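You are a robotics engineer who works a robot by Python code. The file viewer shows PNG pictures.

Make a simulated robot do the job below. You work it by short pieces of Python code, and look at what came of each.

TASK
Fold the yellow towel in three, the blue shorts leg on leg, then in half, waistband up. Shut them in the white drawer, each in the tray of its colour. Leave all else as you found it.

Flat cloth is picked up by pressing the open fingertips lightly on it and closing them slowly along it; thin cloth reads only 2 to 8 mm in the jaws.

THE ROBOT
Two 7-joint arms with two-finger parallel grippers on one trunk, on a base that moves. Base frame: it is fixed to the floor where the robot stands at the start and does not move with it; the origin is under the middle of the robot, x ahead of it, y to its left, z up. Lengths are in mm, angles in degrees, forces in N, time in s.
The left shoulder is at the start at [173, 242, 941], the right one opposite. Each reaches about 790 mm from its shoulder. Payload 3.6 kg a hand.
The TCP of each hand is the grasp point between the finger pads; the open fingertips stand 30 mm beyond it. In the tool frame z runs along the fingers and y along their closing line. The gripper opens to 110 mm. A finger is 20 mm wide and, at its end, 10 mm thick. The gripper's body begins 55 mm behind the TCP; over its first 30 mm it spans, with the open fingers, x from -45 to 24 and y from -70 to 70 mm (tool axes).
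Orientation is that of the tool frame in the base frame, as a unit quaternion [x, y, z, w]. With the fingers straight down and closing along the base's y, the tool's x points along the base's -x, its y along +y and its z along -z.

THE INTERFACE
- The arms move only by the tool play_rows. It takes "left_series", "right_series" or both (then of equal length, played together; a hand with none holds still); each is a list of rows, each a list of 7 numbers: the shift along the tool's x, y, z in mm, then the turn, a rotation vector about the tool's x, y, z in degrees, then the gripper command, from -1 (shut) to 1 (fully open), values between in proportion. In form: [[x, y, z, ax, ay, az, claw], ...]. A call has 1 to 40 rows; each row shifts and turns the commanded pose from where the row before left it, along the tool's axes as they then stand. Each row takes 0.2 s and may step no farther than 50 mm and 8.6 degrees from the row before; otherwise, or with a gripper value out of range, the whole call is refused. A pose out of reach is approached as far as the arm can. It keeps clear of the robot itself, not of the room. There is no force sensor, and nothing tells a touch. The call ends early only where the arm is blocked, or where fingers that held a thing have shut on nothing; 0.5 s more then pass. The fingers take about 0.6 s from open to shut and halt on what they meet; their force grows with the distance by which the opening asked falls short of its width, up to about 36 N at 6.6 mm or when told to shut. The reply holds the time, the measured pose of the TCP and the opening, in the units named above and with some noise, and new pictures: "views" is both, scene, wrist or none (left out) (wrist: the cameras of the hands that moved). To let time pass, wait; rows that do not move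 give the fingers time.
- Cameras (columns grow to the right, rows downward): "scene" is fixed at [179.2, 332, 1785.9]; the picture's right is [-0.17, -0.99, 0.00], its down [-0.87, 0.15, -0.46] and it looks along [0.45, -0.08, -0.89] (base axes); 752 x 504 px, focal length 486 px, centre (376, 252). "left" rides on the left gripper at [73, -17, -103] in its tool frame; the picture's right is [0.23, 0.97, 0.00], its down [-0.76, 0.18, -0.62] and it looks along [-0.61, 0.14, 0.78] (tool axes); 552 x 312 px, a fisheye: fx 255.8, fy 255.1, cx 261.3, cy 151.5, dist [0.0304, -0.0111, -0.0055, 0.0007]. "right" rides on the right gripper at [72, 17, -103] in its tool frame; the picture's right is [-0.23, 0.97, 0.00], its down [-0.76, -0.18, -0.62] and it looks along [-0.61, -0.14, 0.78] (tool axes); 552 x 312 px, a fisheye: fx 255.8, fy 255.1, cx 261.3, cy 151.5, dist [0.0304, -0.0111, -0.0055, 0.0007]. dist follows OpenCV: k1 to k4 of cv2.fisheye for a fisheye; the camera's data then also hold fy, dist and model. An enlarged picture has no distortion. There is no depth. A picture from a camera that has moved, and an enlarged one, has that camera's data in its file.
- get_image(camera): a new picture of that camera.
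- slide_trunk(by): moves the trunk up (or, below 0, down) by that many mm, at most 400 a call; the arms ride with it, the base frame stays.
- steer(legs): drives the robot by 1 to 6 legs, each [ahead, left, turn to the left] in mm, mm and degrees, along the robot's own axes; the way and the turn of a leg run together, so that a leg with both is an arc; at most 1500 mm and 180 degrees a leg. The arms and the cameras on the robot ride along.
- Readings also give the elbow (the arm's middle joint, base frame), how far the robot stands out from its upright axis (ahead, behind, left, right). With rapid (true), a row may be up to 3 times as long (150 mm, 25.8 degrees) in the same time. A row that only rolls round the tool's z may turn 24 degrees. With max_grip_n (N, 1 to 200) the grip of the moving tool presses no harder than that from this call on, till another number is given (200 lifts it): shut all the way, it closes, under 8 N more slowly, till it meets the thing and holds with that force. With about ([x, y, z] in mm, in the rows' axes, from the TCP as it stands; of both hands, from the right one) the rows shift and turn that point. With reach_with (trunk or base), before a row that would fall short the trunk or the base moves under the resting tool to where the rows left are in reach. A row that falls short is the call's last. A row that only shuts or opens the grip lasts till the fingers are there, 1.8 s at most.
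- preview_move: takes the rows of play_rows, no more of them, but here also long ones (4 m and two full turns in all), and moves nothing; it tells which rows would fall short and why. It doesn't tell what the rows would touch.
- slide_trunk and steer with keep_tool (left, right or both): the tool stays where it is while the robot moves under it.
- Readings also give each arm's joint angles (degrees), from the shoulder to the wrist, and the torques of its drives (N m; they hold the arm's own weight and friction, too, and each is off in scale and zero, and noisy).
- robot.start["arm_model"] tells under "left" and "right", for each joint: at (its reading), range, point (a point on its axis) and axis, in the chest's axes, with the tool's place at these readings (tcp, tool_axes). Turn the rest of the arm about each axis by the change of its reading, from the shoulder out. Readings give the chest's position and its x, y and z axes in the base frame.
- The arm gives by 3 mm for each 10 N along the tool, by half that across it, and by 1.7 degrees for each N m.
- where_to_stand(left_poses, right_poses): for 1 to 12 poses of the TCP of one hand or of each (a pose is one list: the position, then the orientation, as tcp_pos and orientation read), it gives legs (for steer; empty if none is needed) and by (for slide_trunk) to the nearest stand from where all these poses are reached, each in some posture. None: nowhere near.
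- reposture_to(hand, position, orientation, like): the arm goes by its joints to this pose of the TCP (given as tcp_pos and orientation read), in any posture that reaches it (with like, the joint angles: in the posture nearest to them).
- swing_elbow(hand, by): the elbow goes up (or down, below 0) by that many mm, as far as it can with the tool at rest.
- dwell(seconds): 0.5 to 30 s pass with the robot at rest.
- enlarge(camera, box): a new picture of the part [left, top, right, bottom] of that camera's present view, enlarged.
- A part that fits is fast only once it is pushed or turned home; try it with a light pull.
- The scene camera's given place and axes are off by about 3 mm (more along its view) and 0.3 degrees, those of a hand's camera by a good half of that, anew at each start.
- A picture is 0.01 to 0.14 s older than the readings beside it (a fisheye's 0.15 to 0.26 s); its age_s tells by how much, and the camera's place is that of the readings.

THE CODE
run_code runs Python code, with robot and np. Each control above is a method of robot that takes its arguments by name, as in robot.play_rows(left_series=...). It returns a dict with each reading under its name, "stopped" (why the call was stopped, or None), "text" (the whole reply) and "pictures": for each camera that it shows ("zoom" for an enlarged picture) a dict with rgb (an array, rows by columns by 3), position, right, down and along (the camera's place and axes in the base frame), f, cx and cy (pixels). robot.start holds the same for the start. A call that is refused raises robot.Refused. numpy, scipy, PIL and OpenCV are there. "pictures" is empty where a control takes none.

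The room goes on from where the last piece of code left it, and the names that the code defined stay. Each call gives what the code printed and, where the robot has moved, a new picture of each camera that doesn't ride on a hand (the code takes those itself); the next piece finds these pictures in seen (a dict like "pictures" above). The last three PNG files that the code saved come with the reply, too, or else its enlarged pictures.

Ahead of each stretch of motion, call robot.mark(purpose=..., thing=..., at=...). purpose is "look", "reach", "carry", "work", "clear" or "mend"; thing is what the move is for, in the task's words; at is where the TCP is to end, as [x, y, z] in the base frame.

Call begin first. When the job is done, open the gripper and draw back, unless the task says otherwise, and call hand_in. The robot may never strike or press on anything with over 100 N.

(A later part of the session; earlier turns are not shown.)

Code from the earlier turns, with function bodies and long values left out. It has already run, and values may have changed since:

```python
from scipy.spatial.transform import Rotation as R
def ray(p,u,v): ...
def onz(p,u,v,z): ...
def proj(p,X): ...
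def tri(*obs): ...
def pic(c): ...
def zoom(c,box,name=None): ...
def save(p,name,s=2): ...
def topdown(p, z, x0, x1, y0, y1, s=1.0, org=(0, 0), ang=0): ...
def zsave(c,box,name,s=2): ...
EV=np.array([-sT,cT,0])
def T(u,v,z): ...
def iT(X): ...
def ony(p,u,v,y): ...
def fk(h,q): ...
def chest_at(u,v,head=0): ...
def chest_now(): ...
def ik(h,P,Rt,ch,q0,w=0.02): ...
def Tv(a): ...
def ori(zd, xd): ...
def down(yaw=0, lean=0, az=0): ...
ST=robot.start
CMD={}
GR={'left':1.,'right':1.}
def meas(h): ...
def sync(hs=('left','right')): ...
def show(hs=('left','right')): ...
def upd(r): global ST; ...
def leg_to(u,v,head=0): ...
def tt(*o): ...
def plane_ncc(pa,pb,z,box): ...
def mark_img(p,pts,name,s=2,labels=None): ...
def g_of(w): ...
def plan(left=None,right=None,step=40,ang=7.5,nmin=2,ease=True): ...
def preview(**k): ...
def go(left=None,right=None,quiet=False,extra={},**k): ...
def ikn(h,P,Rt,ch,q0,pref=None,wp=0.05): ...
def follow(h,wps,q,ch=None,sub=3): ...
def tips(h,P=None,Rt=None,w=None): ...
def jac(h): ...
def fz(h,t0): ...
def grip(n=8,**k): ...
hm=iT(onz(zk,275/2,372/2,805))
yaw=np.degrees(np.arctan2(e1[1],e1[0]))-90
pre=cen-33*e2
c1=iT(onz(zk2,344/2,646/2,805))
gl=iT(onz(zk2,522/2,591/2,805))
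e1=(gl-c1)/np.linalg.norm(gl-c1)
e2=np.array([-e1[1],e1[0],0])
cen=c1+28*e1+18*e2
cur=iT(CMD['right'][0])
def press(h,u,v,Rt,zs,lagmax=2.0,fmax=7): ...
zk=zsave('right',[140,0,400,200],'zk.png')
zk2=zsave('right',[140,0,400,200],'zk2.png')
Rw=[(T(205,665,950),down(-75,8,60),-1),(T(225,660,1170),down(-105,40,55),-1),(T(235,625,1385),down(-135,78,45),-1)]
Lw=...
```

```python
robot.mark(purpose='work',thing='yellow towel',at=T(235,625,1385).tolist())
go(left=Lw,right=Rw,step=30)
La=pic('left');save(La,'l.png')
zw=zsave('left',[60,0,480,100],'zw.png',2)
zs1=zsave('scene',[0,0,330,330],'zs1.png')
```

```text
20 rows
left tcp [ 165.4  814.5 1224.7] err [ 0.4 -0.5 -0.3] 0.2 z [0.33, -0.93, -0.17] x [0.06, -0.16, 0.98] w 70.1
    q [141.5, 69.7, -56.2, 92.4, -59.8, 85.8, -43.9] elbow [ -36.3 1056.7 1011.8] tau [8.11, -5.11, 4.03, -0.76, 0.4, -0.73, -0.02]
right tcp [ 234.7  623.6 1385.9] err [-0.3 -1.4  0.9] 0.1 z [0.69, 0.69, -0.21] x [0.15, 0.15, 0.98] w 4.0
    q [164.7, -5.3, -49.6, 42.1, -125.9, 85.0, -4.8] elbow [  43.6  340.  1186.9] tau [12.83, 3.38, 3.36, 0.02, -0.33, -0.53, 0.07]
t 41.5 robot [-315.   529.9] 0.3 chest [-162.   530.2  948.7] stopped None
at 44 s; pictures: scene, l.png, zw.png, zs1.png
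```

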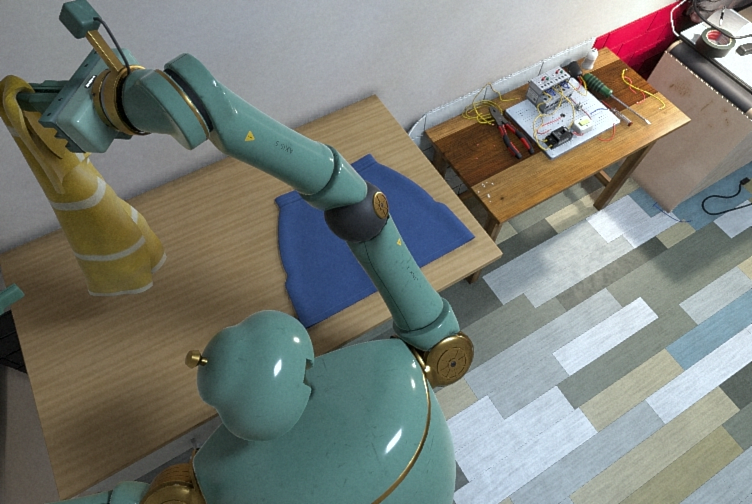

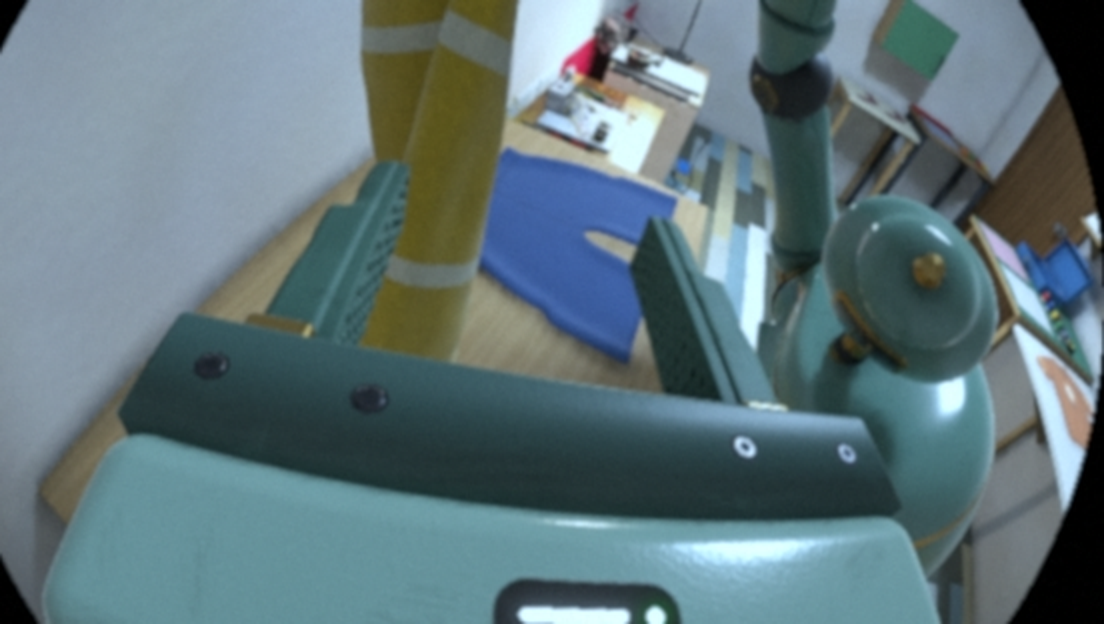

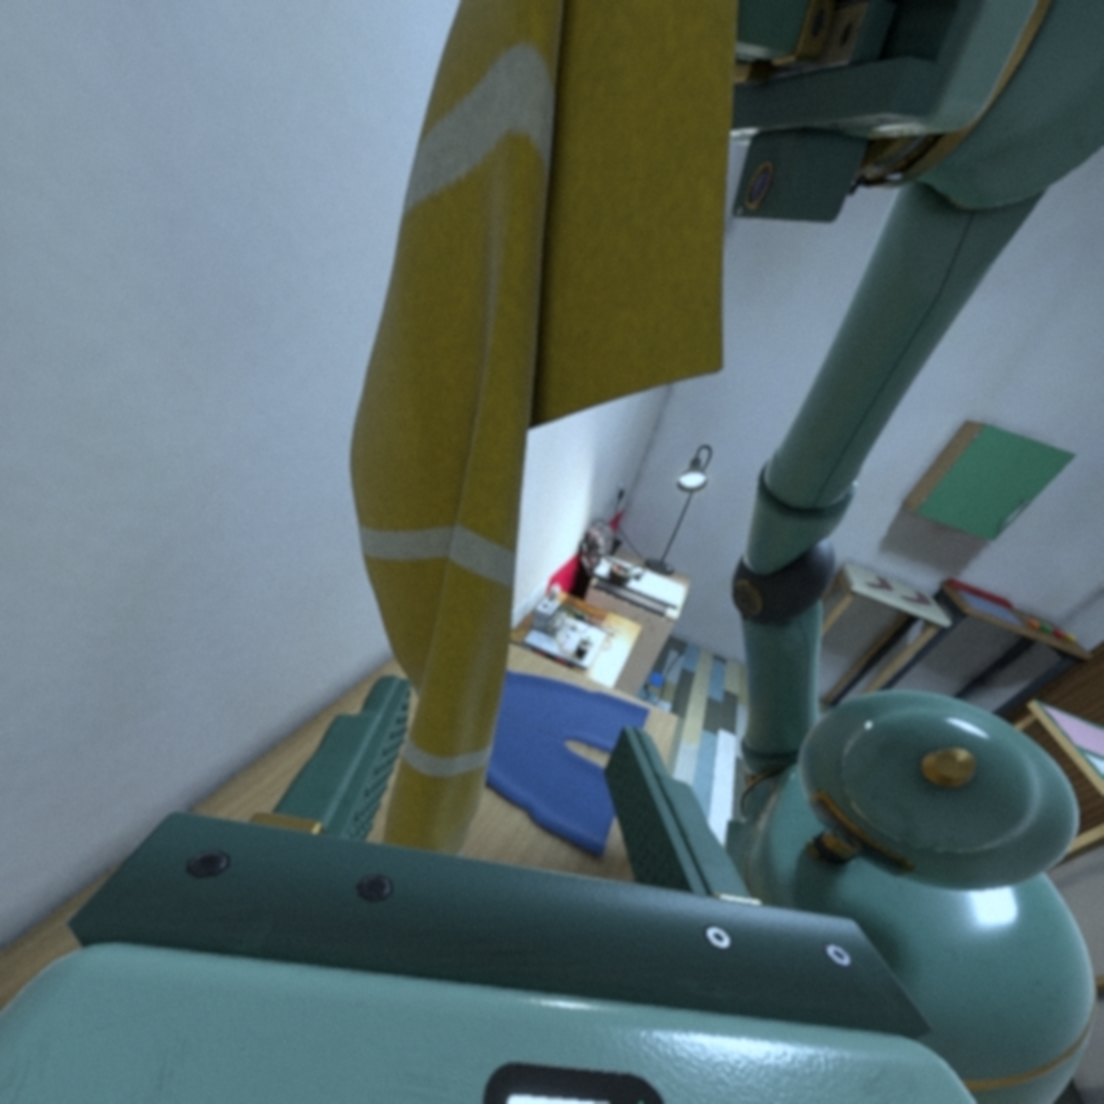

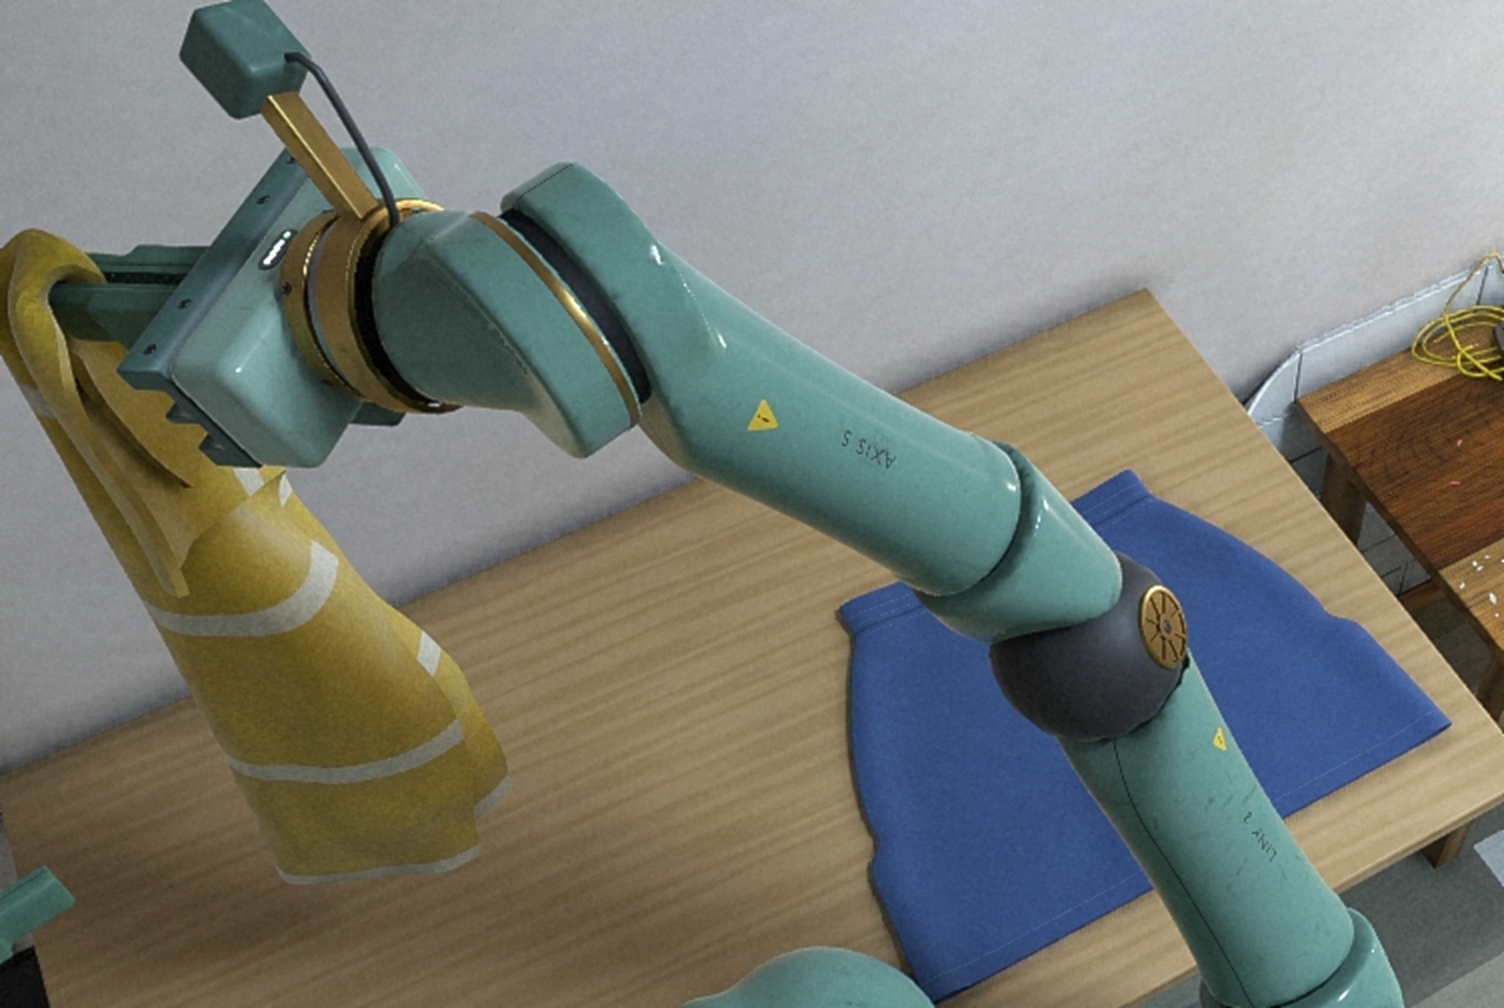

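```python
zs2=zsave('scene',[0,70,180,310],'zs2.png')
zs3=zsave('scene',[10,100,110,210],'zs3.png')
zw=zsave('left',[60,0,480,100],'zw.png',2)
print('C1',tt((zw,722/2,370/2),(zs1,187/2,597/2)))
```

```text
C1 (array([ 161.9,  665.8, 1314.6]), [0.0, 0.0])
at 47 s; pictures: zs2.png, zs3.png, zw.png
```

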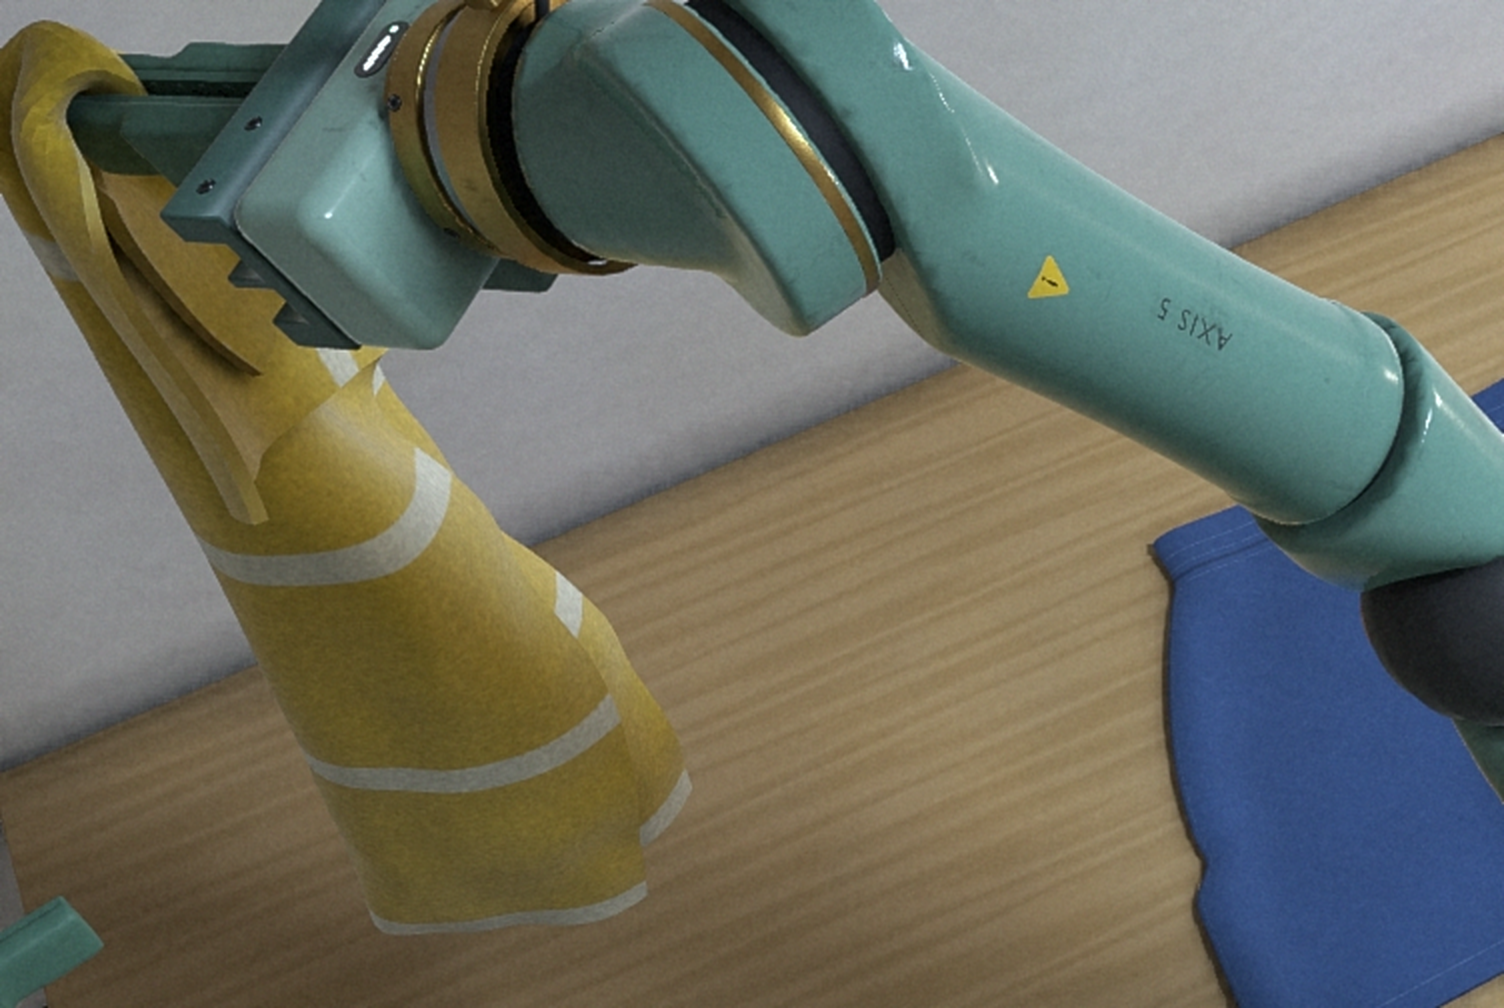

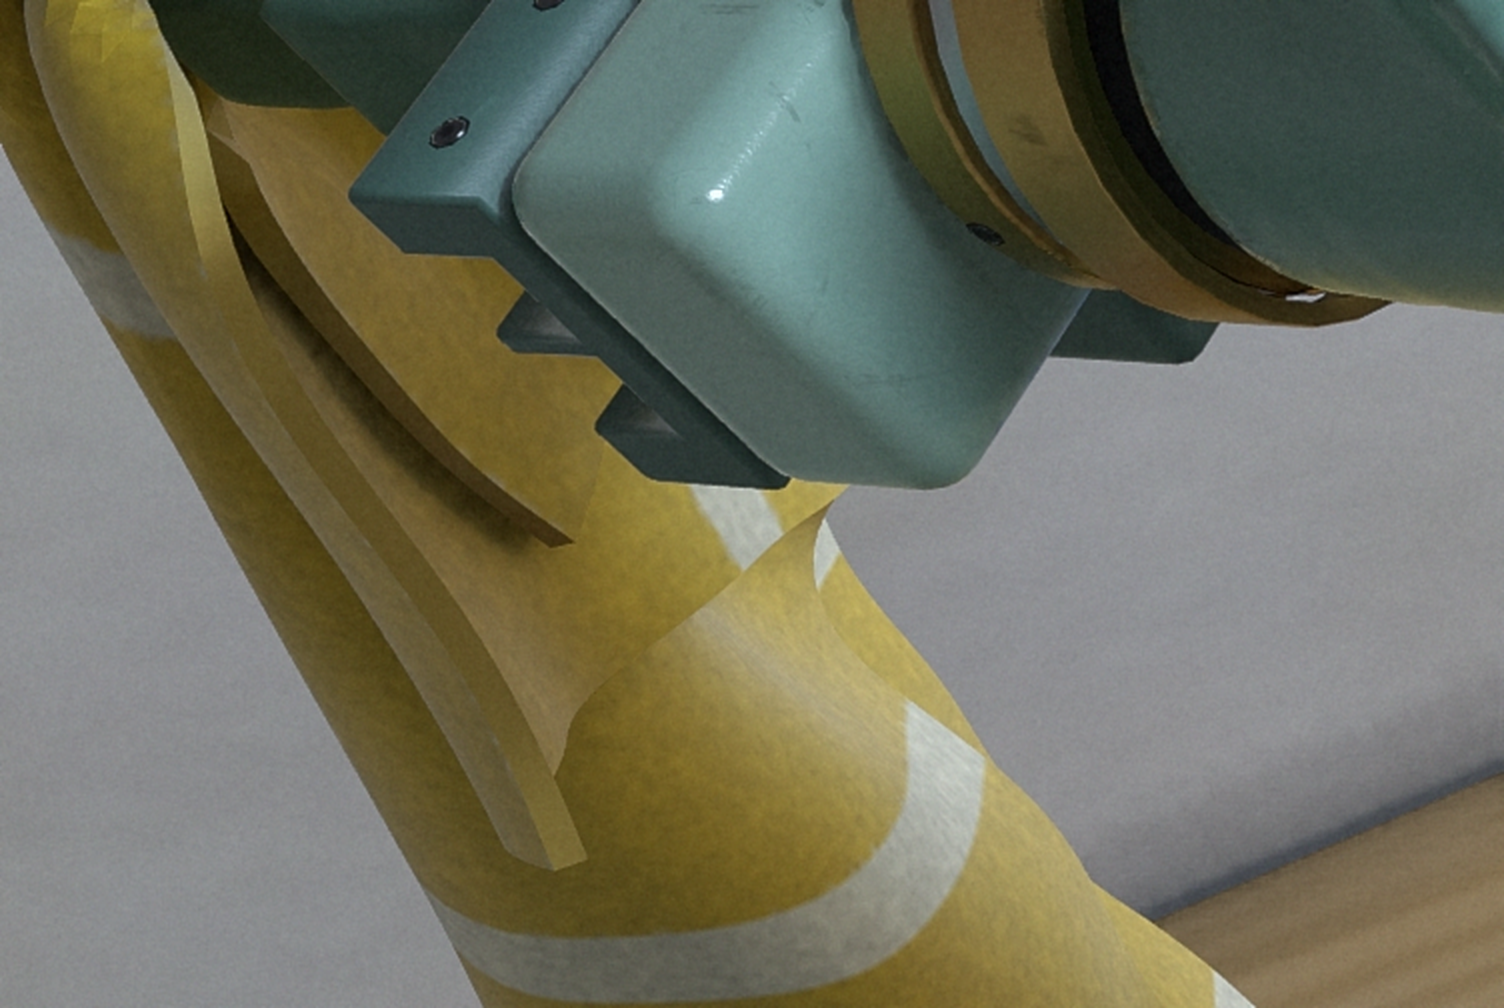

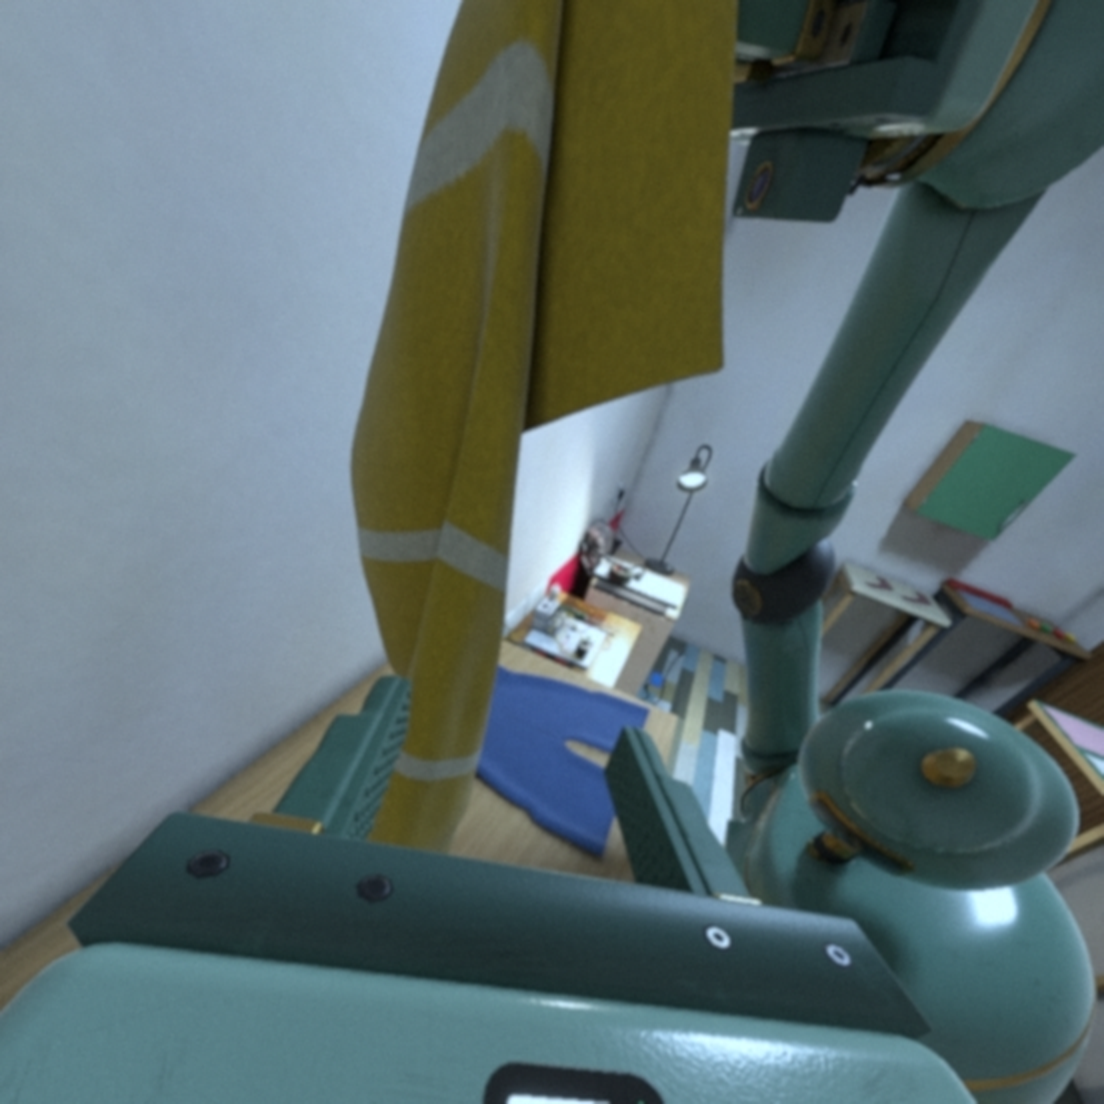

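```python
def onplane(p,u,v,P0,n):
    o,d=ray(p,u,v);return o+d*((P0-o)@n)/(d@n)
C1=tri((zw,722/2,368/2),(zs3,570/2,865/2));print(iT(C1[0]),C1[1]);C1=C1[0]
def curve_tri(pa,uv,pb,poly,rng=(50,900)):
    # point of view a against a polyline of view b
    o,d=ray(pa,*uv);ts=np.arange(*rng,0.5);q=proj(pb,o+ts[:,None]*d);poly=np.array(poly,float)
    pp=np.concatenate([np.linspace(poly[i],poly[i+1],60) for i in range(len(poly)-1)])
    D=np.linalg.norm(q[:,None]-pp[None],axis=2).min(1);i=D.argmin();return iT(o+ts[i]*d),round(D[i],1)
hem=np.array([(570,860),(520,745),(400,540),(300,400),(235,310),(205,200),(185,90)])/2
for uv in [(725,280),(730,180),(735,60)]: print('hem',curve_tri(zw,np.array(uv)/2,zs3,hem))
for uv in [(660,385),(600,405),(530,430)]: print('long',iT(onplane(zw,*(np.array(uv)/2),C1,EV)))
o,d=ray(zs3,570/2,545/2)
for z in (1330,1300,1270,1240): print('C2 ray',iT(onz(zs3,285,272.5,z)), proj(zw,onz(zs3,285,272.5,z))*2)
print('antenna',tt((zw,950/2,767/2),(seen['scene'],193,358)))
print('bottom ray',[iT(onz(zs2,190,465,z)) for z in (950,900,850)])
```

```text
[ 162.3  664.2 1315.1] [0.0, 0.0]
hem (array([ 173.3,  660.2, 1334.6]), np.float64(1.3))
hem (array([ 183.5,  657.6, 1353.9]), np.float64(0.6))
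hem (array([ 193.7,  657.3, 1372.8]), np.float64(0.9))
long [ 182.   664.2 1305.5]
long [ 202.8  664.2 1294.3]
long [ 230.4  664.2 1278.7]
C2 ray [ 197.6  647.1 1330. ] [[658.1 284.4]]
C2 ray [ 230.3  656.1 1300. ] [[549.4 364.9]]
C2 ray [ 263.  665. 1270.] [[461.2 430.2]]
C2 ray [ 295.7  673.9 1240. ] [[388.1 484.3]]
antenna (array([ -48. ,  624.9, 1196. ]), [0.9, 0.9])
bottom ray [array([273.5, 791.6, 950. ]), array([307.7, 808.3, 900. ]), array([342. , 825.1, 850. ])]
at 47 s; pictures: none, as the robot has not moved
```

```python
def aim(az,el,roll=0):
    z=np.array([np.cos(np.radians(el))*np.cos(np.radians(az)),np.cos(np.radians(el))*np.sin(np.radians(az)),np.sin(np.radians(el))])
    return ori(z,[0,0,1])*R.from_euler('z',roll,degrees=True)
Pr,Rr=CMD['right'];dR=R.from_euler('z',-40,degrees=True)
Pn=T(270,600,1305);C1n=Pn+dR.apply(C1-Pr);print(iT(C1n))
Rl=aim(-43,22);zl_=Rl.apply([0,0,1])
Rw=[(Pn,dR*Rr,-1)];Lw=[(C1n-75*zl_,Rl,g_of(42))]
follow('right',[w[:2] for w in Rw],np.array(ST['right_joint angles']));follow('left',[w[:2] for w in Lw]+[(C1n-3*zl_,Rl)],np.array(ST['left_joint angles']))
preview(left=Lw+[(C1n-3*zl_,Rl,g_of(42))],right=Rw*2,step=25,ang=6)
```

```text
[ 239.5  676.8 1235.1]
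right [ 270.  600. 1305.] [ 169.   -5.  -77.   59. -149.  103.   28.] 0.0 elbow [  36.  343. 1191.]
left [ 188.7  724.2 1207. ] [  96.   51.  -12.  133. -135.   57.   26.] 0.0 elbow [  51. 1012.  900.]
left [ 237.5  678.7 1233.9] [ 110.   45.  -31.  123. -143.   52.   31.] 0.0 elbow [ 84. 985. 942.]
11 rows
every row is in reach
at 47 s; pictures: scene
```

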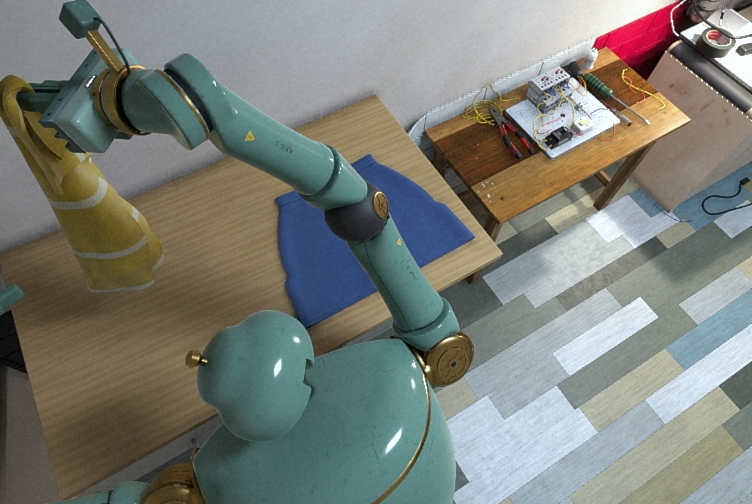

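```python
robot.mark(purpose='reach',thing='yellow towel',at=C1n.tolist())
go(left=Lw,right=Rw,step=25,ang=6)
import time
def zat(c,X,half,name=None,s=2,p=None):
    p=p or pic(c);uv=proj(p,X)[0];H,W=p['rgb'].shape[:2]
    box=[int(np.clip(uv[0]-half,0,W-20)),int(np.clip(uv[1]-half,0,H-20)),int(np.clip(uv[0]+half,20,W)),int(np.clip(uv[1]+half,20,H))]
    z=zoom(c,box)
    if name: mark_img(z,[X],name,s)
    return z
a1=zat('left',C1n,70,'a1.png');a2=zat('scene',C1n,50,'a2.png');zw=zsave('left',[60,0,480,100],'zw.png',2)
```

```text
8 rows
left tcp [ 189.4  724.2 1206.9] err [ 0.8 -0.  -0.1] 0.3 z [0.68, -0.63, 0.38] x [-0.28, 0.25, 0.93] w 40.9
    q [131.0, 74.3, -59.3, 133.3, -141.8, 28.9, 63.3] elbow [ -47.7 1066.3  985. ] tau [8.35, -3.15, 4.93, -2.47, -0.4, -0.33, -0.01]
right tcp [ 269.4  599.4 1306.1] err [-0.6 -0.6  1.1] 0.3 z [0.97, 0.09, -0.21] x [0.2, 0.01, 0.98] w 4.0
    q [167.1, -4.7, -74.3, 60.0, -152.5, 105.1, 26.8] elbow [  41.2  343.1 1187.9] tau [12.57, 4.65, 4.05, -2.56, -1.25, -0.5, 0.03]
t 50.0 robot [-315.   529.9] 0.3 chest [-162.5  530.3  949.5] stopped None
at 54 s; pictures: scene, a1.png, a2.png, zw.png
```

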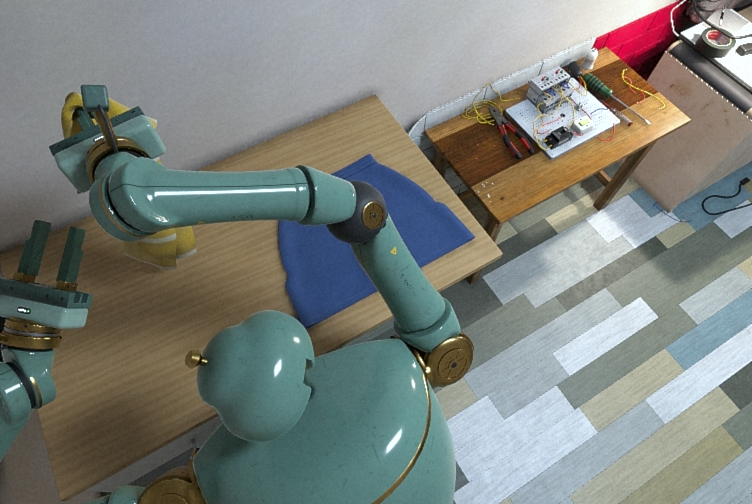

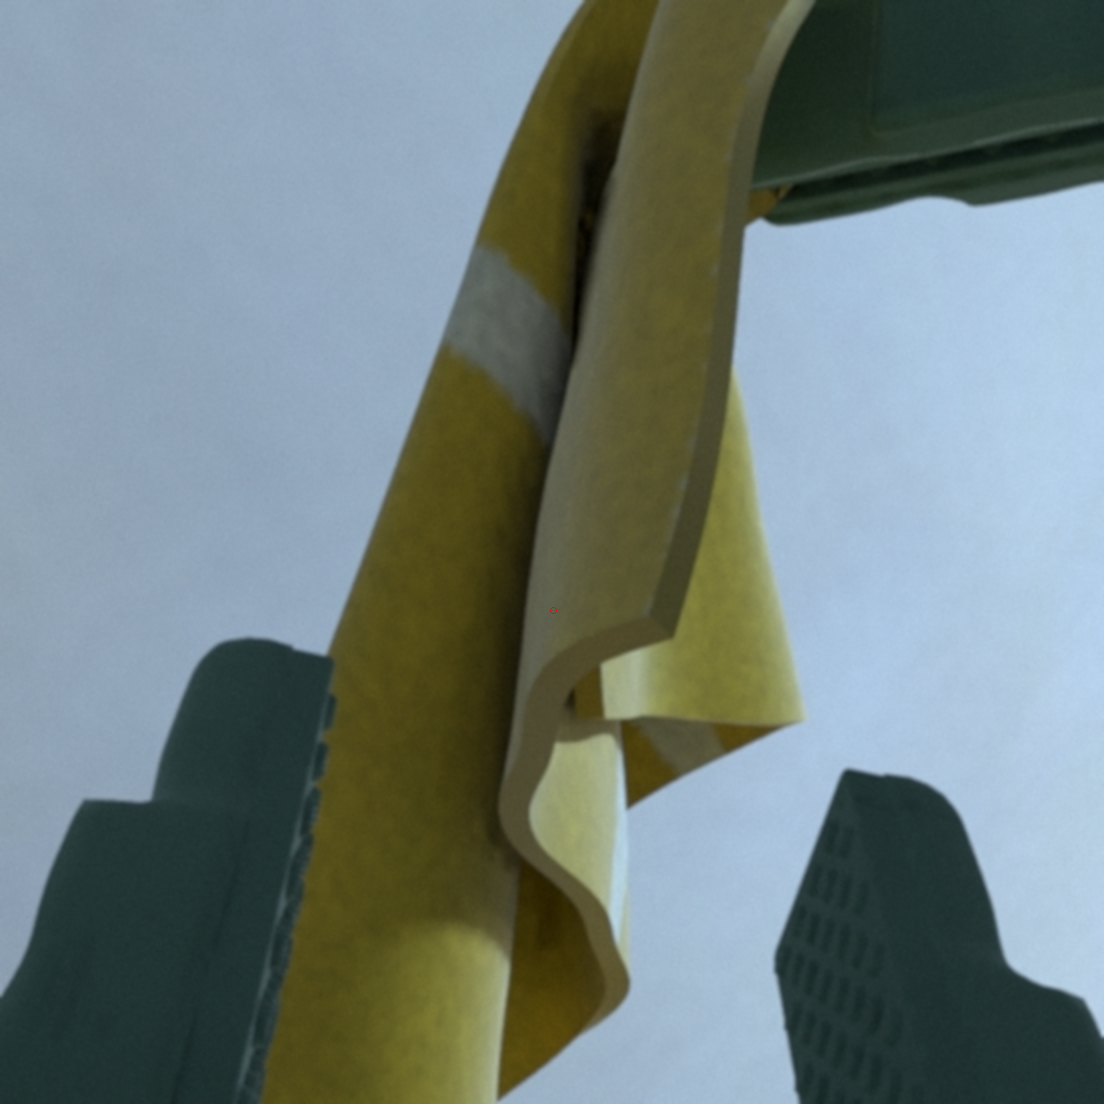

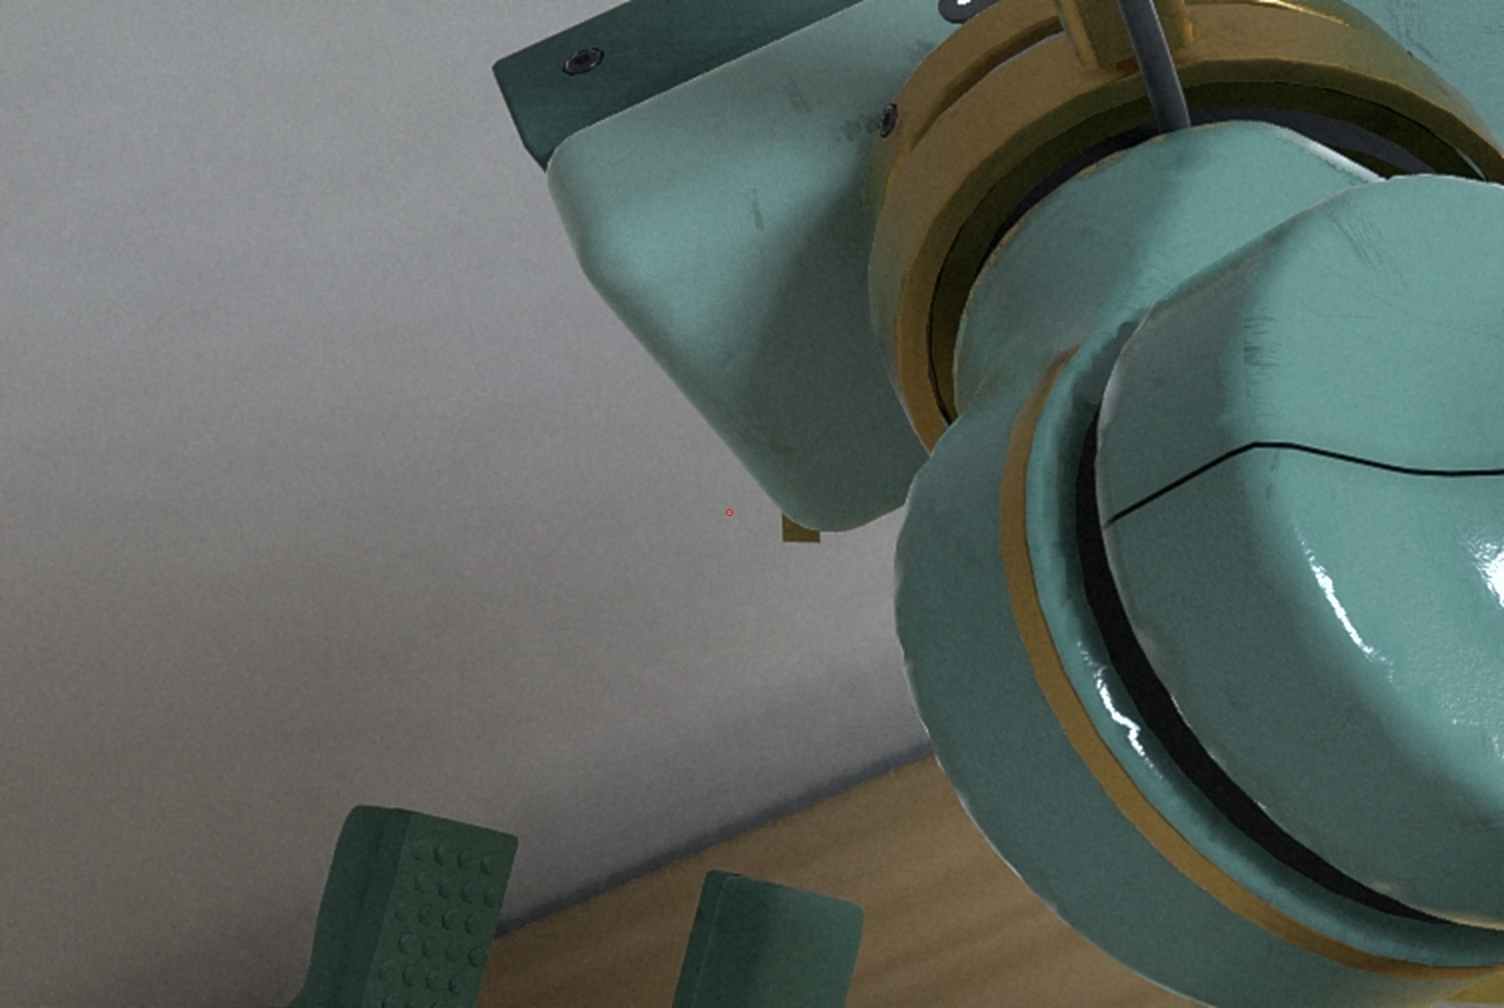

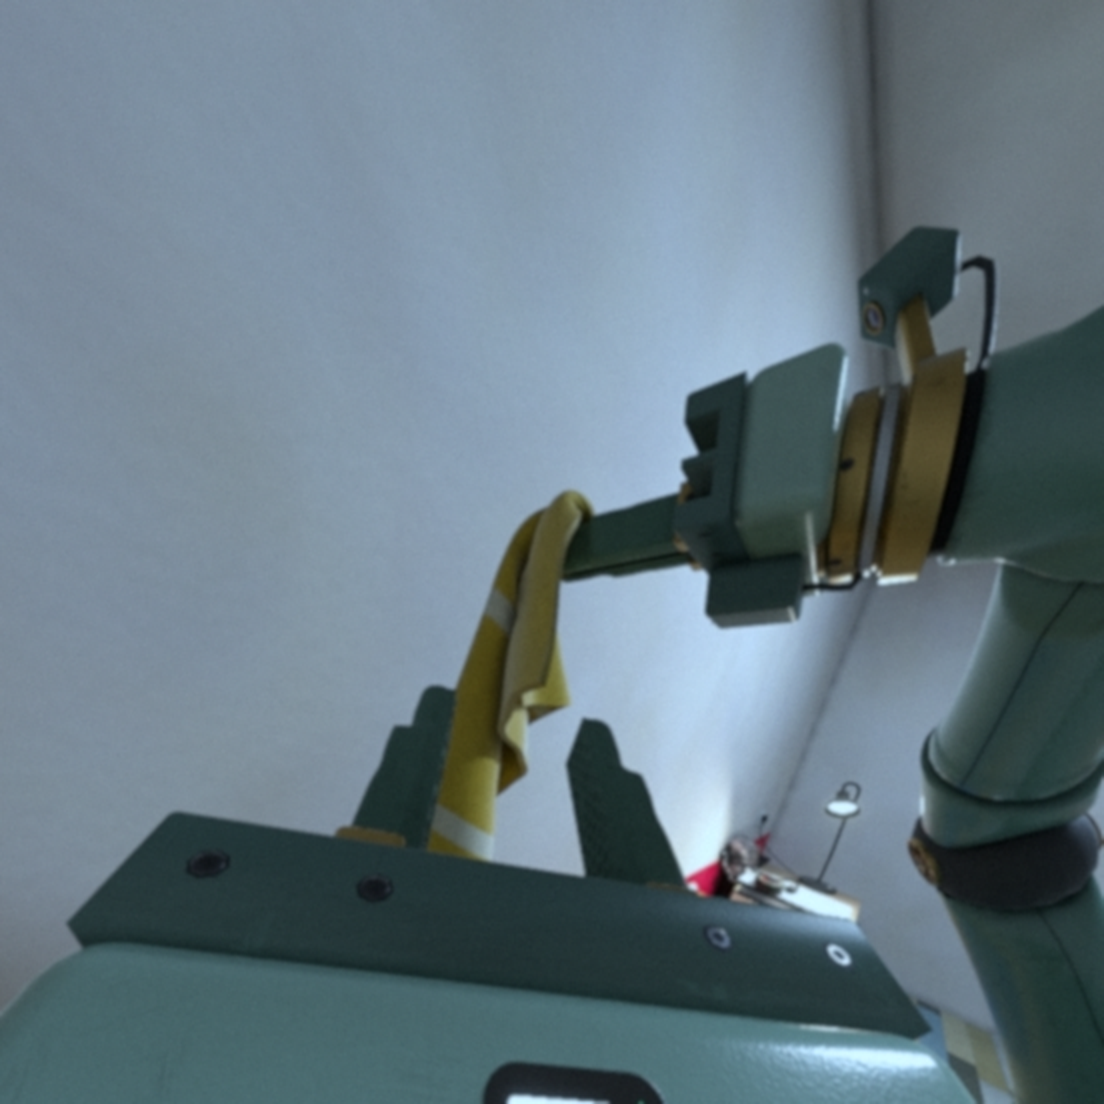

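```python
X,e=tri((a1,662/2,625/2),(a2,801/2,541/2));print(iT(X),e)
p,r=meas('left');print('tool frame',r.inv().apply(X-p))
o,d=ray(a1,331,312.5)
for t in (170,180,190,200,210): print(t,r.inv().apply(o+d*t-p))
o,d=ray(a1,590/2,715/2)
for t in (200,220,240,260): print('C2',t,r.inv().apply(o+d*t-p))
mark_img(a1,tips('left'),'m.png')
```

```text
[ 230.   669.7 1235.6] [0.5, 0.5]
tool frame [ 1.6 12.3 72.7]
170 [10.3  8.6 51.6]
180 [ 6.7 10.1 60.8]
190 [ 3.  11.5 70. ]
200 [-0.7 13.  79.2]
210 [-4.4 14.5 88.4]
C2 200 [-11.1   7.4  75.5]
C2 220 [-19.5   9.8  93.5]
C2 240 [-27.8  12.2 111.5]
C2 260 [-36.2  14.6 129.5]
at 54 s; pictures: m.png
```

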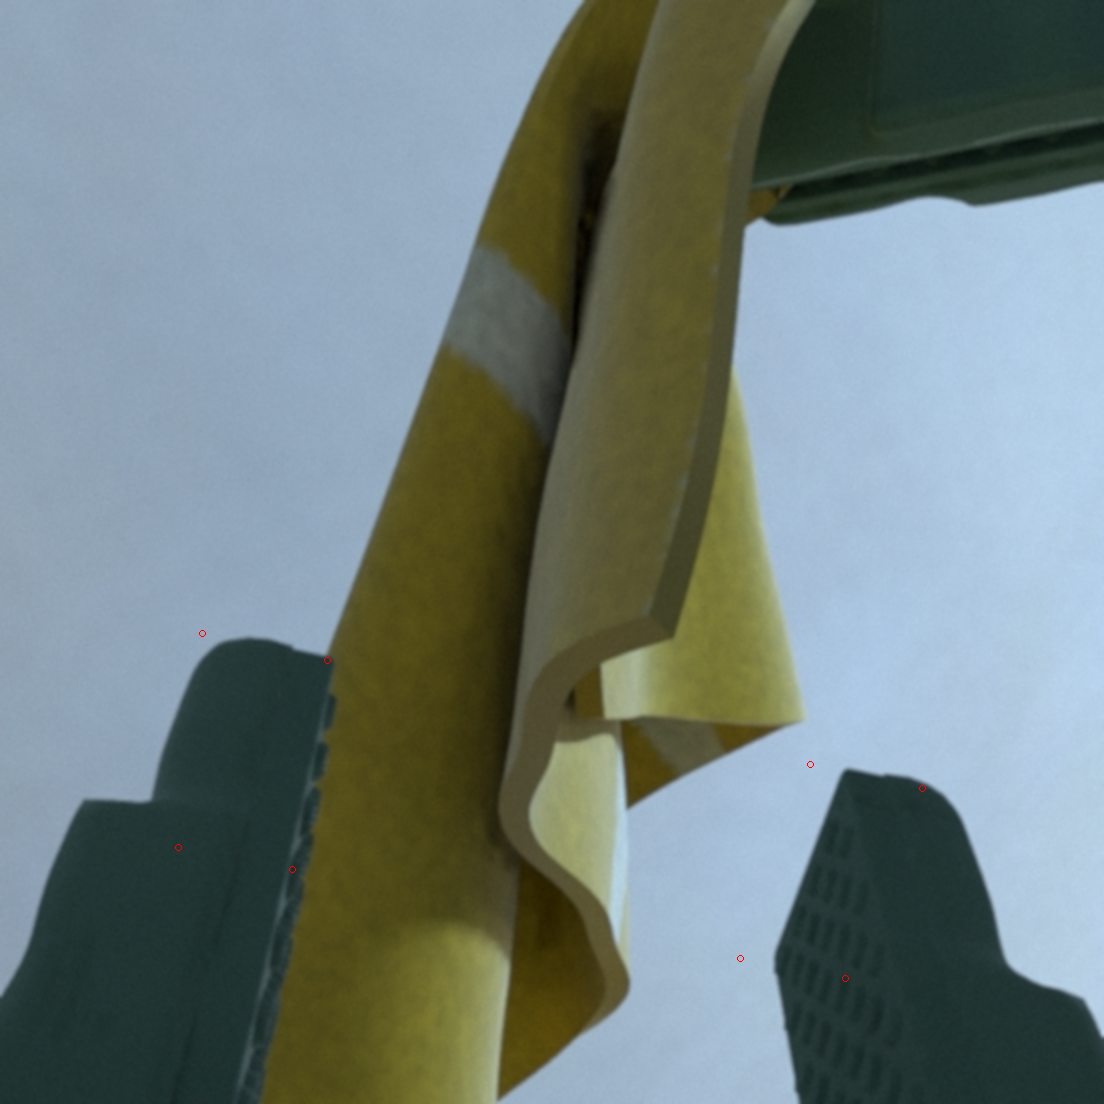

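```python
Pl,Rl=CMD['left'];Pg=Pl+Rl.apply([0,8,73])
go(left=[(Pl+Rl.apply([0,7,40]),Rl,GR['left']),(Pg,Rl,GR['left'])],step=20)
a1=zsave('left',[190,30,340,180],'a1.png')
grip(3,left=-1)
a2=zsave('left',[190,30,340,180],'a2.png')
```

```text
5 rows
left tcp [ 233.1  671.7 1234.3] err [ 0.4 -0.5 -0. ] 0.1 z [0.68, -0.63, 0.37] x [-0.27, 0.26, 0.93] w 40.9
    q [133.8, 58.5, -62.3, 123.8, -149.8, 36.1, 62.3] elbow [  23.2 1025.3 1012.8] tau [10.17, -3.12, 5.62, -2.39, -0.66, -0.36, 0.03]
t 55.3 robot [-315.1  529.9] 0.3 chest [-162.6  530.4  949.4] stopped None
{'left': 2.8} None 56.9
at 57 s; pictures: scene, a1.png, a2.png
```

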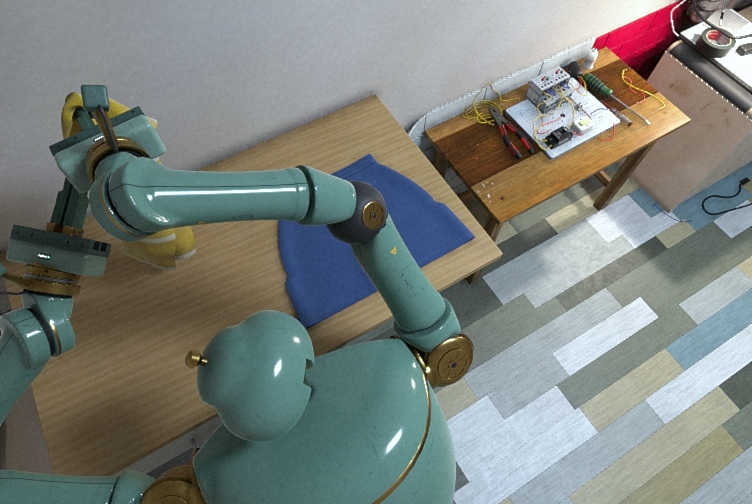

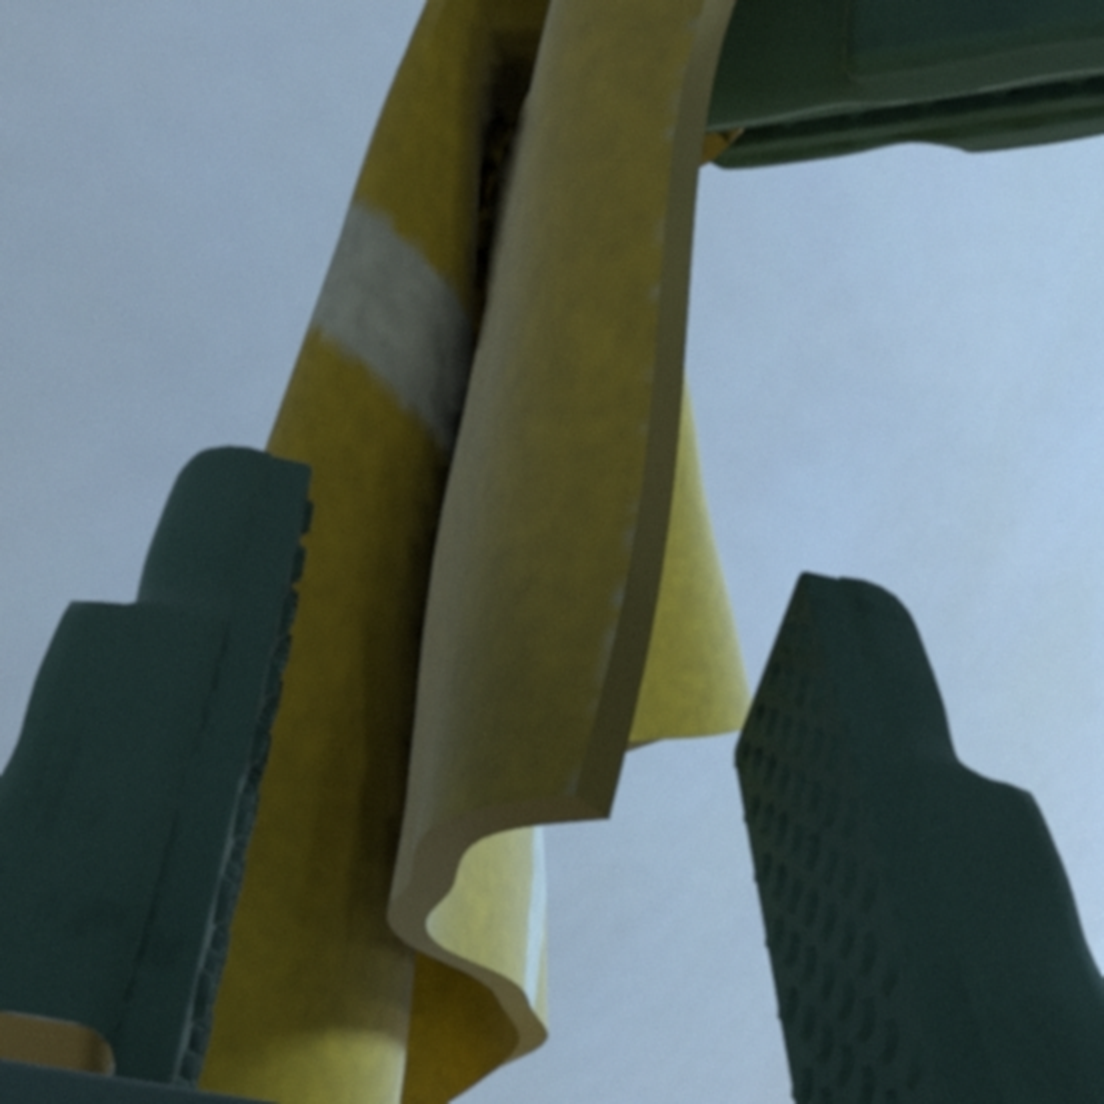

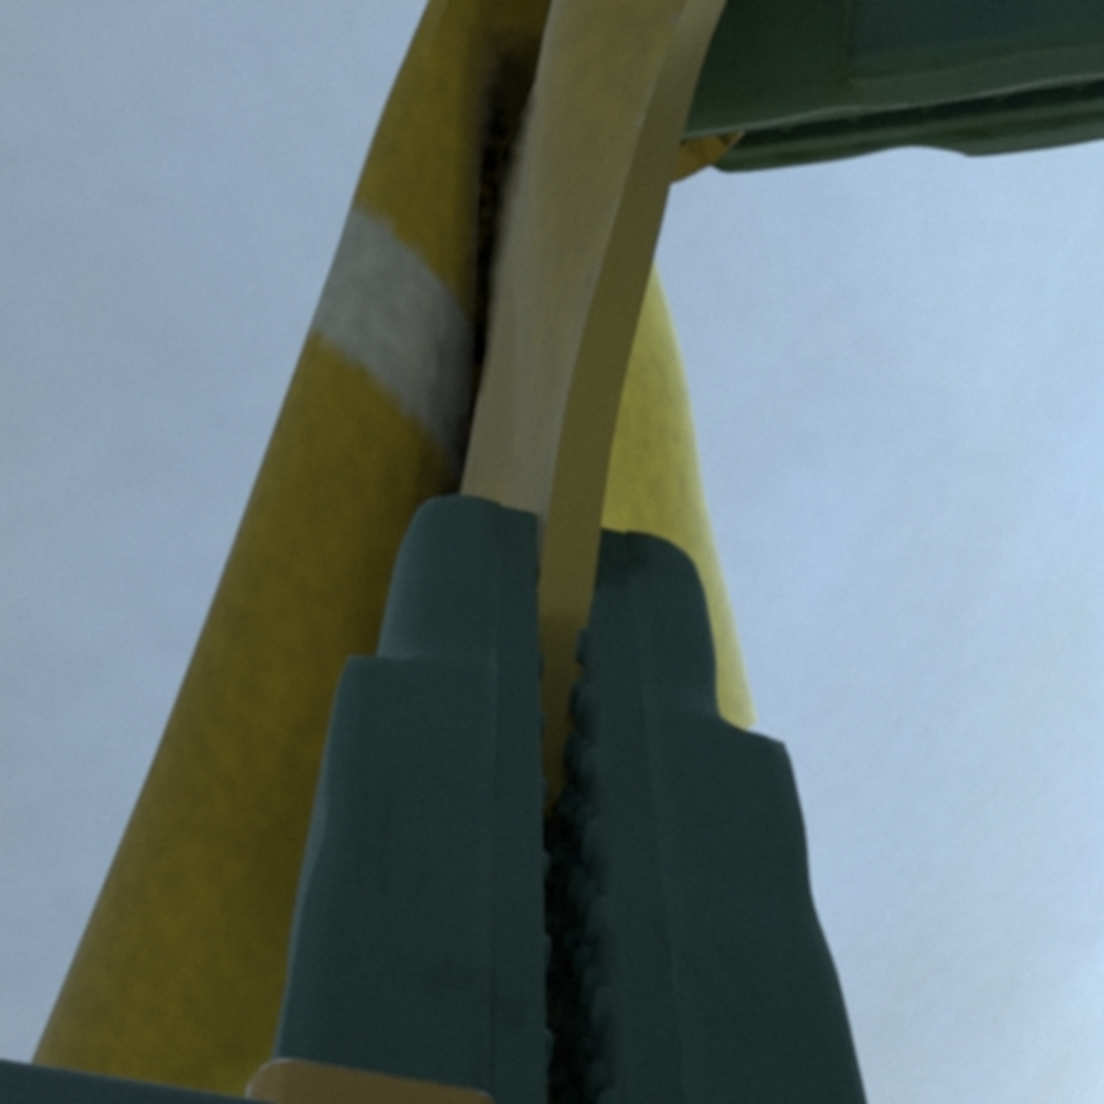

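```python
Pr,Rr=CMD['right'];Pl,Rl=CMD['left']
Rw=[(Pr+Rr.apply([0,0,-45]),Rr,g_of(50)),(T(205,520,1240),aim(30,-10),g_of(50)),(T(185,500,1090),aim(68,-5),g_of(50))]
Lw=[(Pl+Tv([0,5,0]),Rl,-1),(T(230,715,1270),aim(-58,5),-1),(T(225,740,1330),aim(-78,-18),-1)]
follow('right',[w[:2] for w in Rw],np.array(ST['right_joint angles']));follow('left',[w[:2] for w in Lw],np.array(ST['left_joint angles']))
preview(left=Lw,right=Rw,step=30,ang=6.5)
```

```text
right [ 226.2  596.2 1314.4] [ 169.   -4.  -70.   65. -157.  114.   24.] 0.0 elbow [  32.  337. 1196.]
right [ 205.  520. 1240.] [ 152.   25.  -61.  107. -142.   95.   33.] 0.0 elbow [  82.  179. 1128.]
right [ 185.  500. 1090.] [ 114.   46.  -50.  130. -112.   48.   18.] 0.0 elbow [ 90.  80. 952.]
left [ 232.7  677.2 1234.3] [ 125.   56.  -51.  124. -145.   40.   52.] 0.0 elbow [  39. 1020.  990.]
left [ 230.  715. 1270.] [128.  52. -39. 100. -89.  60.  -9.] 0.0 elbow [  51. 1006. 1007.]
left [ 225.  740. 1330.] [153.  31. -46.  45. -96. 122. -63.] 0.0 elbow [  61.  914. 1128.]
13 rows
every row is in reach
at 57 s; pictures: scene
```

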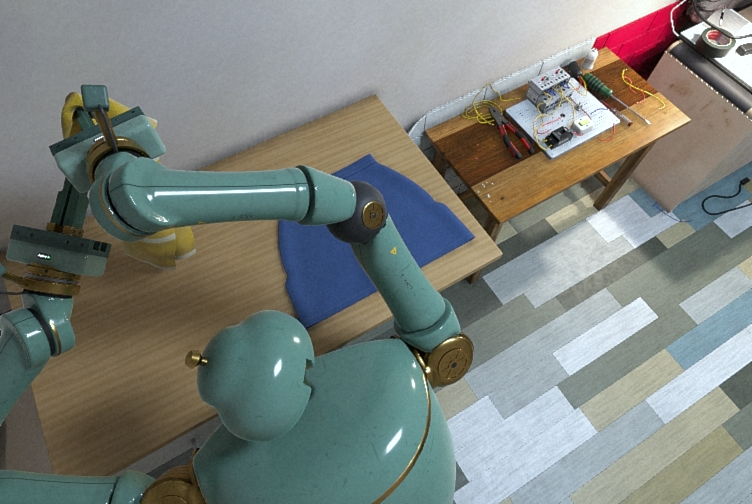

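```python
robot.mark(purpose='reach',thing='yellow towel',at=T(185,500,1090).tolist())
grip(2,right=g_of(45))
go(left=Lw,right=Rw,step=30,ang=6.5)
time.sleep(1.0)
Ra=pic('right');save(Ra,'r.png')
zw=zsave('right',[60,0,480,100],'zw.png',2)
zs1=zsave('scene',[0,90,280,330],'zs1.png')
```

```text
{'right': 45.0} None 57.9
13 rows
left tcp [ 224.6  739.5 1330.8] err [-0.4 -0.5  0.8] 0.3 z [0.2, -0.93, -0.31] x [0.06, -0.3, 0.95] w 2.8
    q [162.9, 35.1, -73.6, 44.9, -69.1, 111.7, -64.4] elbow [  31.4  929.5 1146.2] tau [11.51, -5.01, 3.24, -0.12, 0.78, -0.51, 0.0]
right tcp [ 184.   500.2 1090.6] err [-1.   0.2  0.6] 0.2 z [0.37, 0.92, -0.09] x [0.04, 0.08, 1.0] w 50.2
    q [100.6, 34.5, -32.5, 130.0, -121.6, 67.0, 8.7] elbow [120.8 126.1 895.9] tau [15.06, 0.44, 4.9, -0.75, -0.41, -0.41, 0.02]
t 61.3 robot [-315.1  529.9] 0.3 chest [-162.4  530.3  949.1] stopped None
at 64 s; pictures: scene, r.png, zw.png, zs1.png
```

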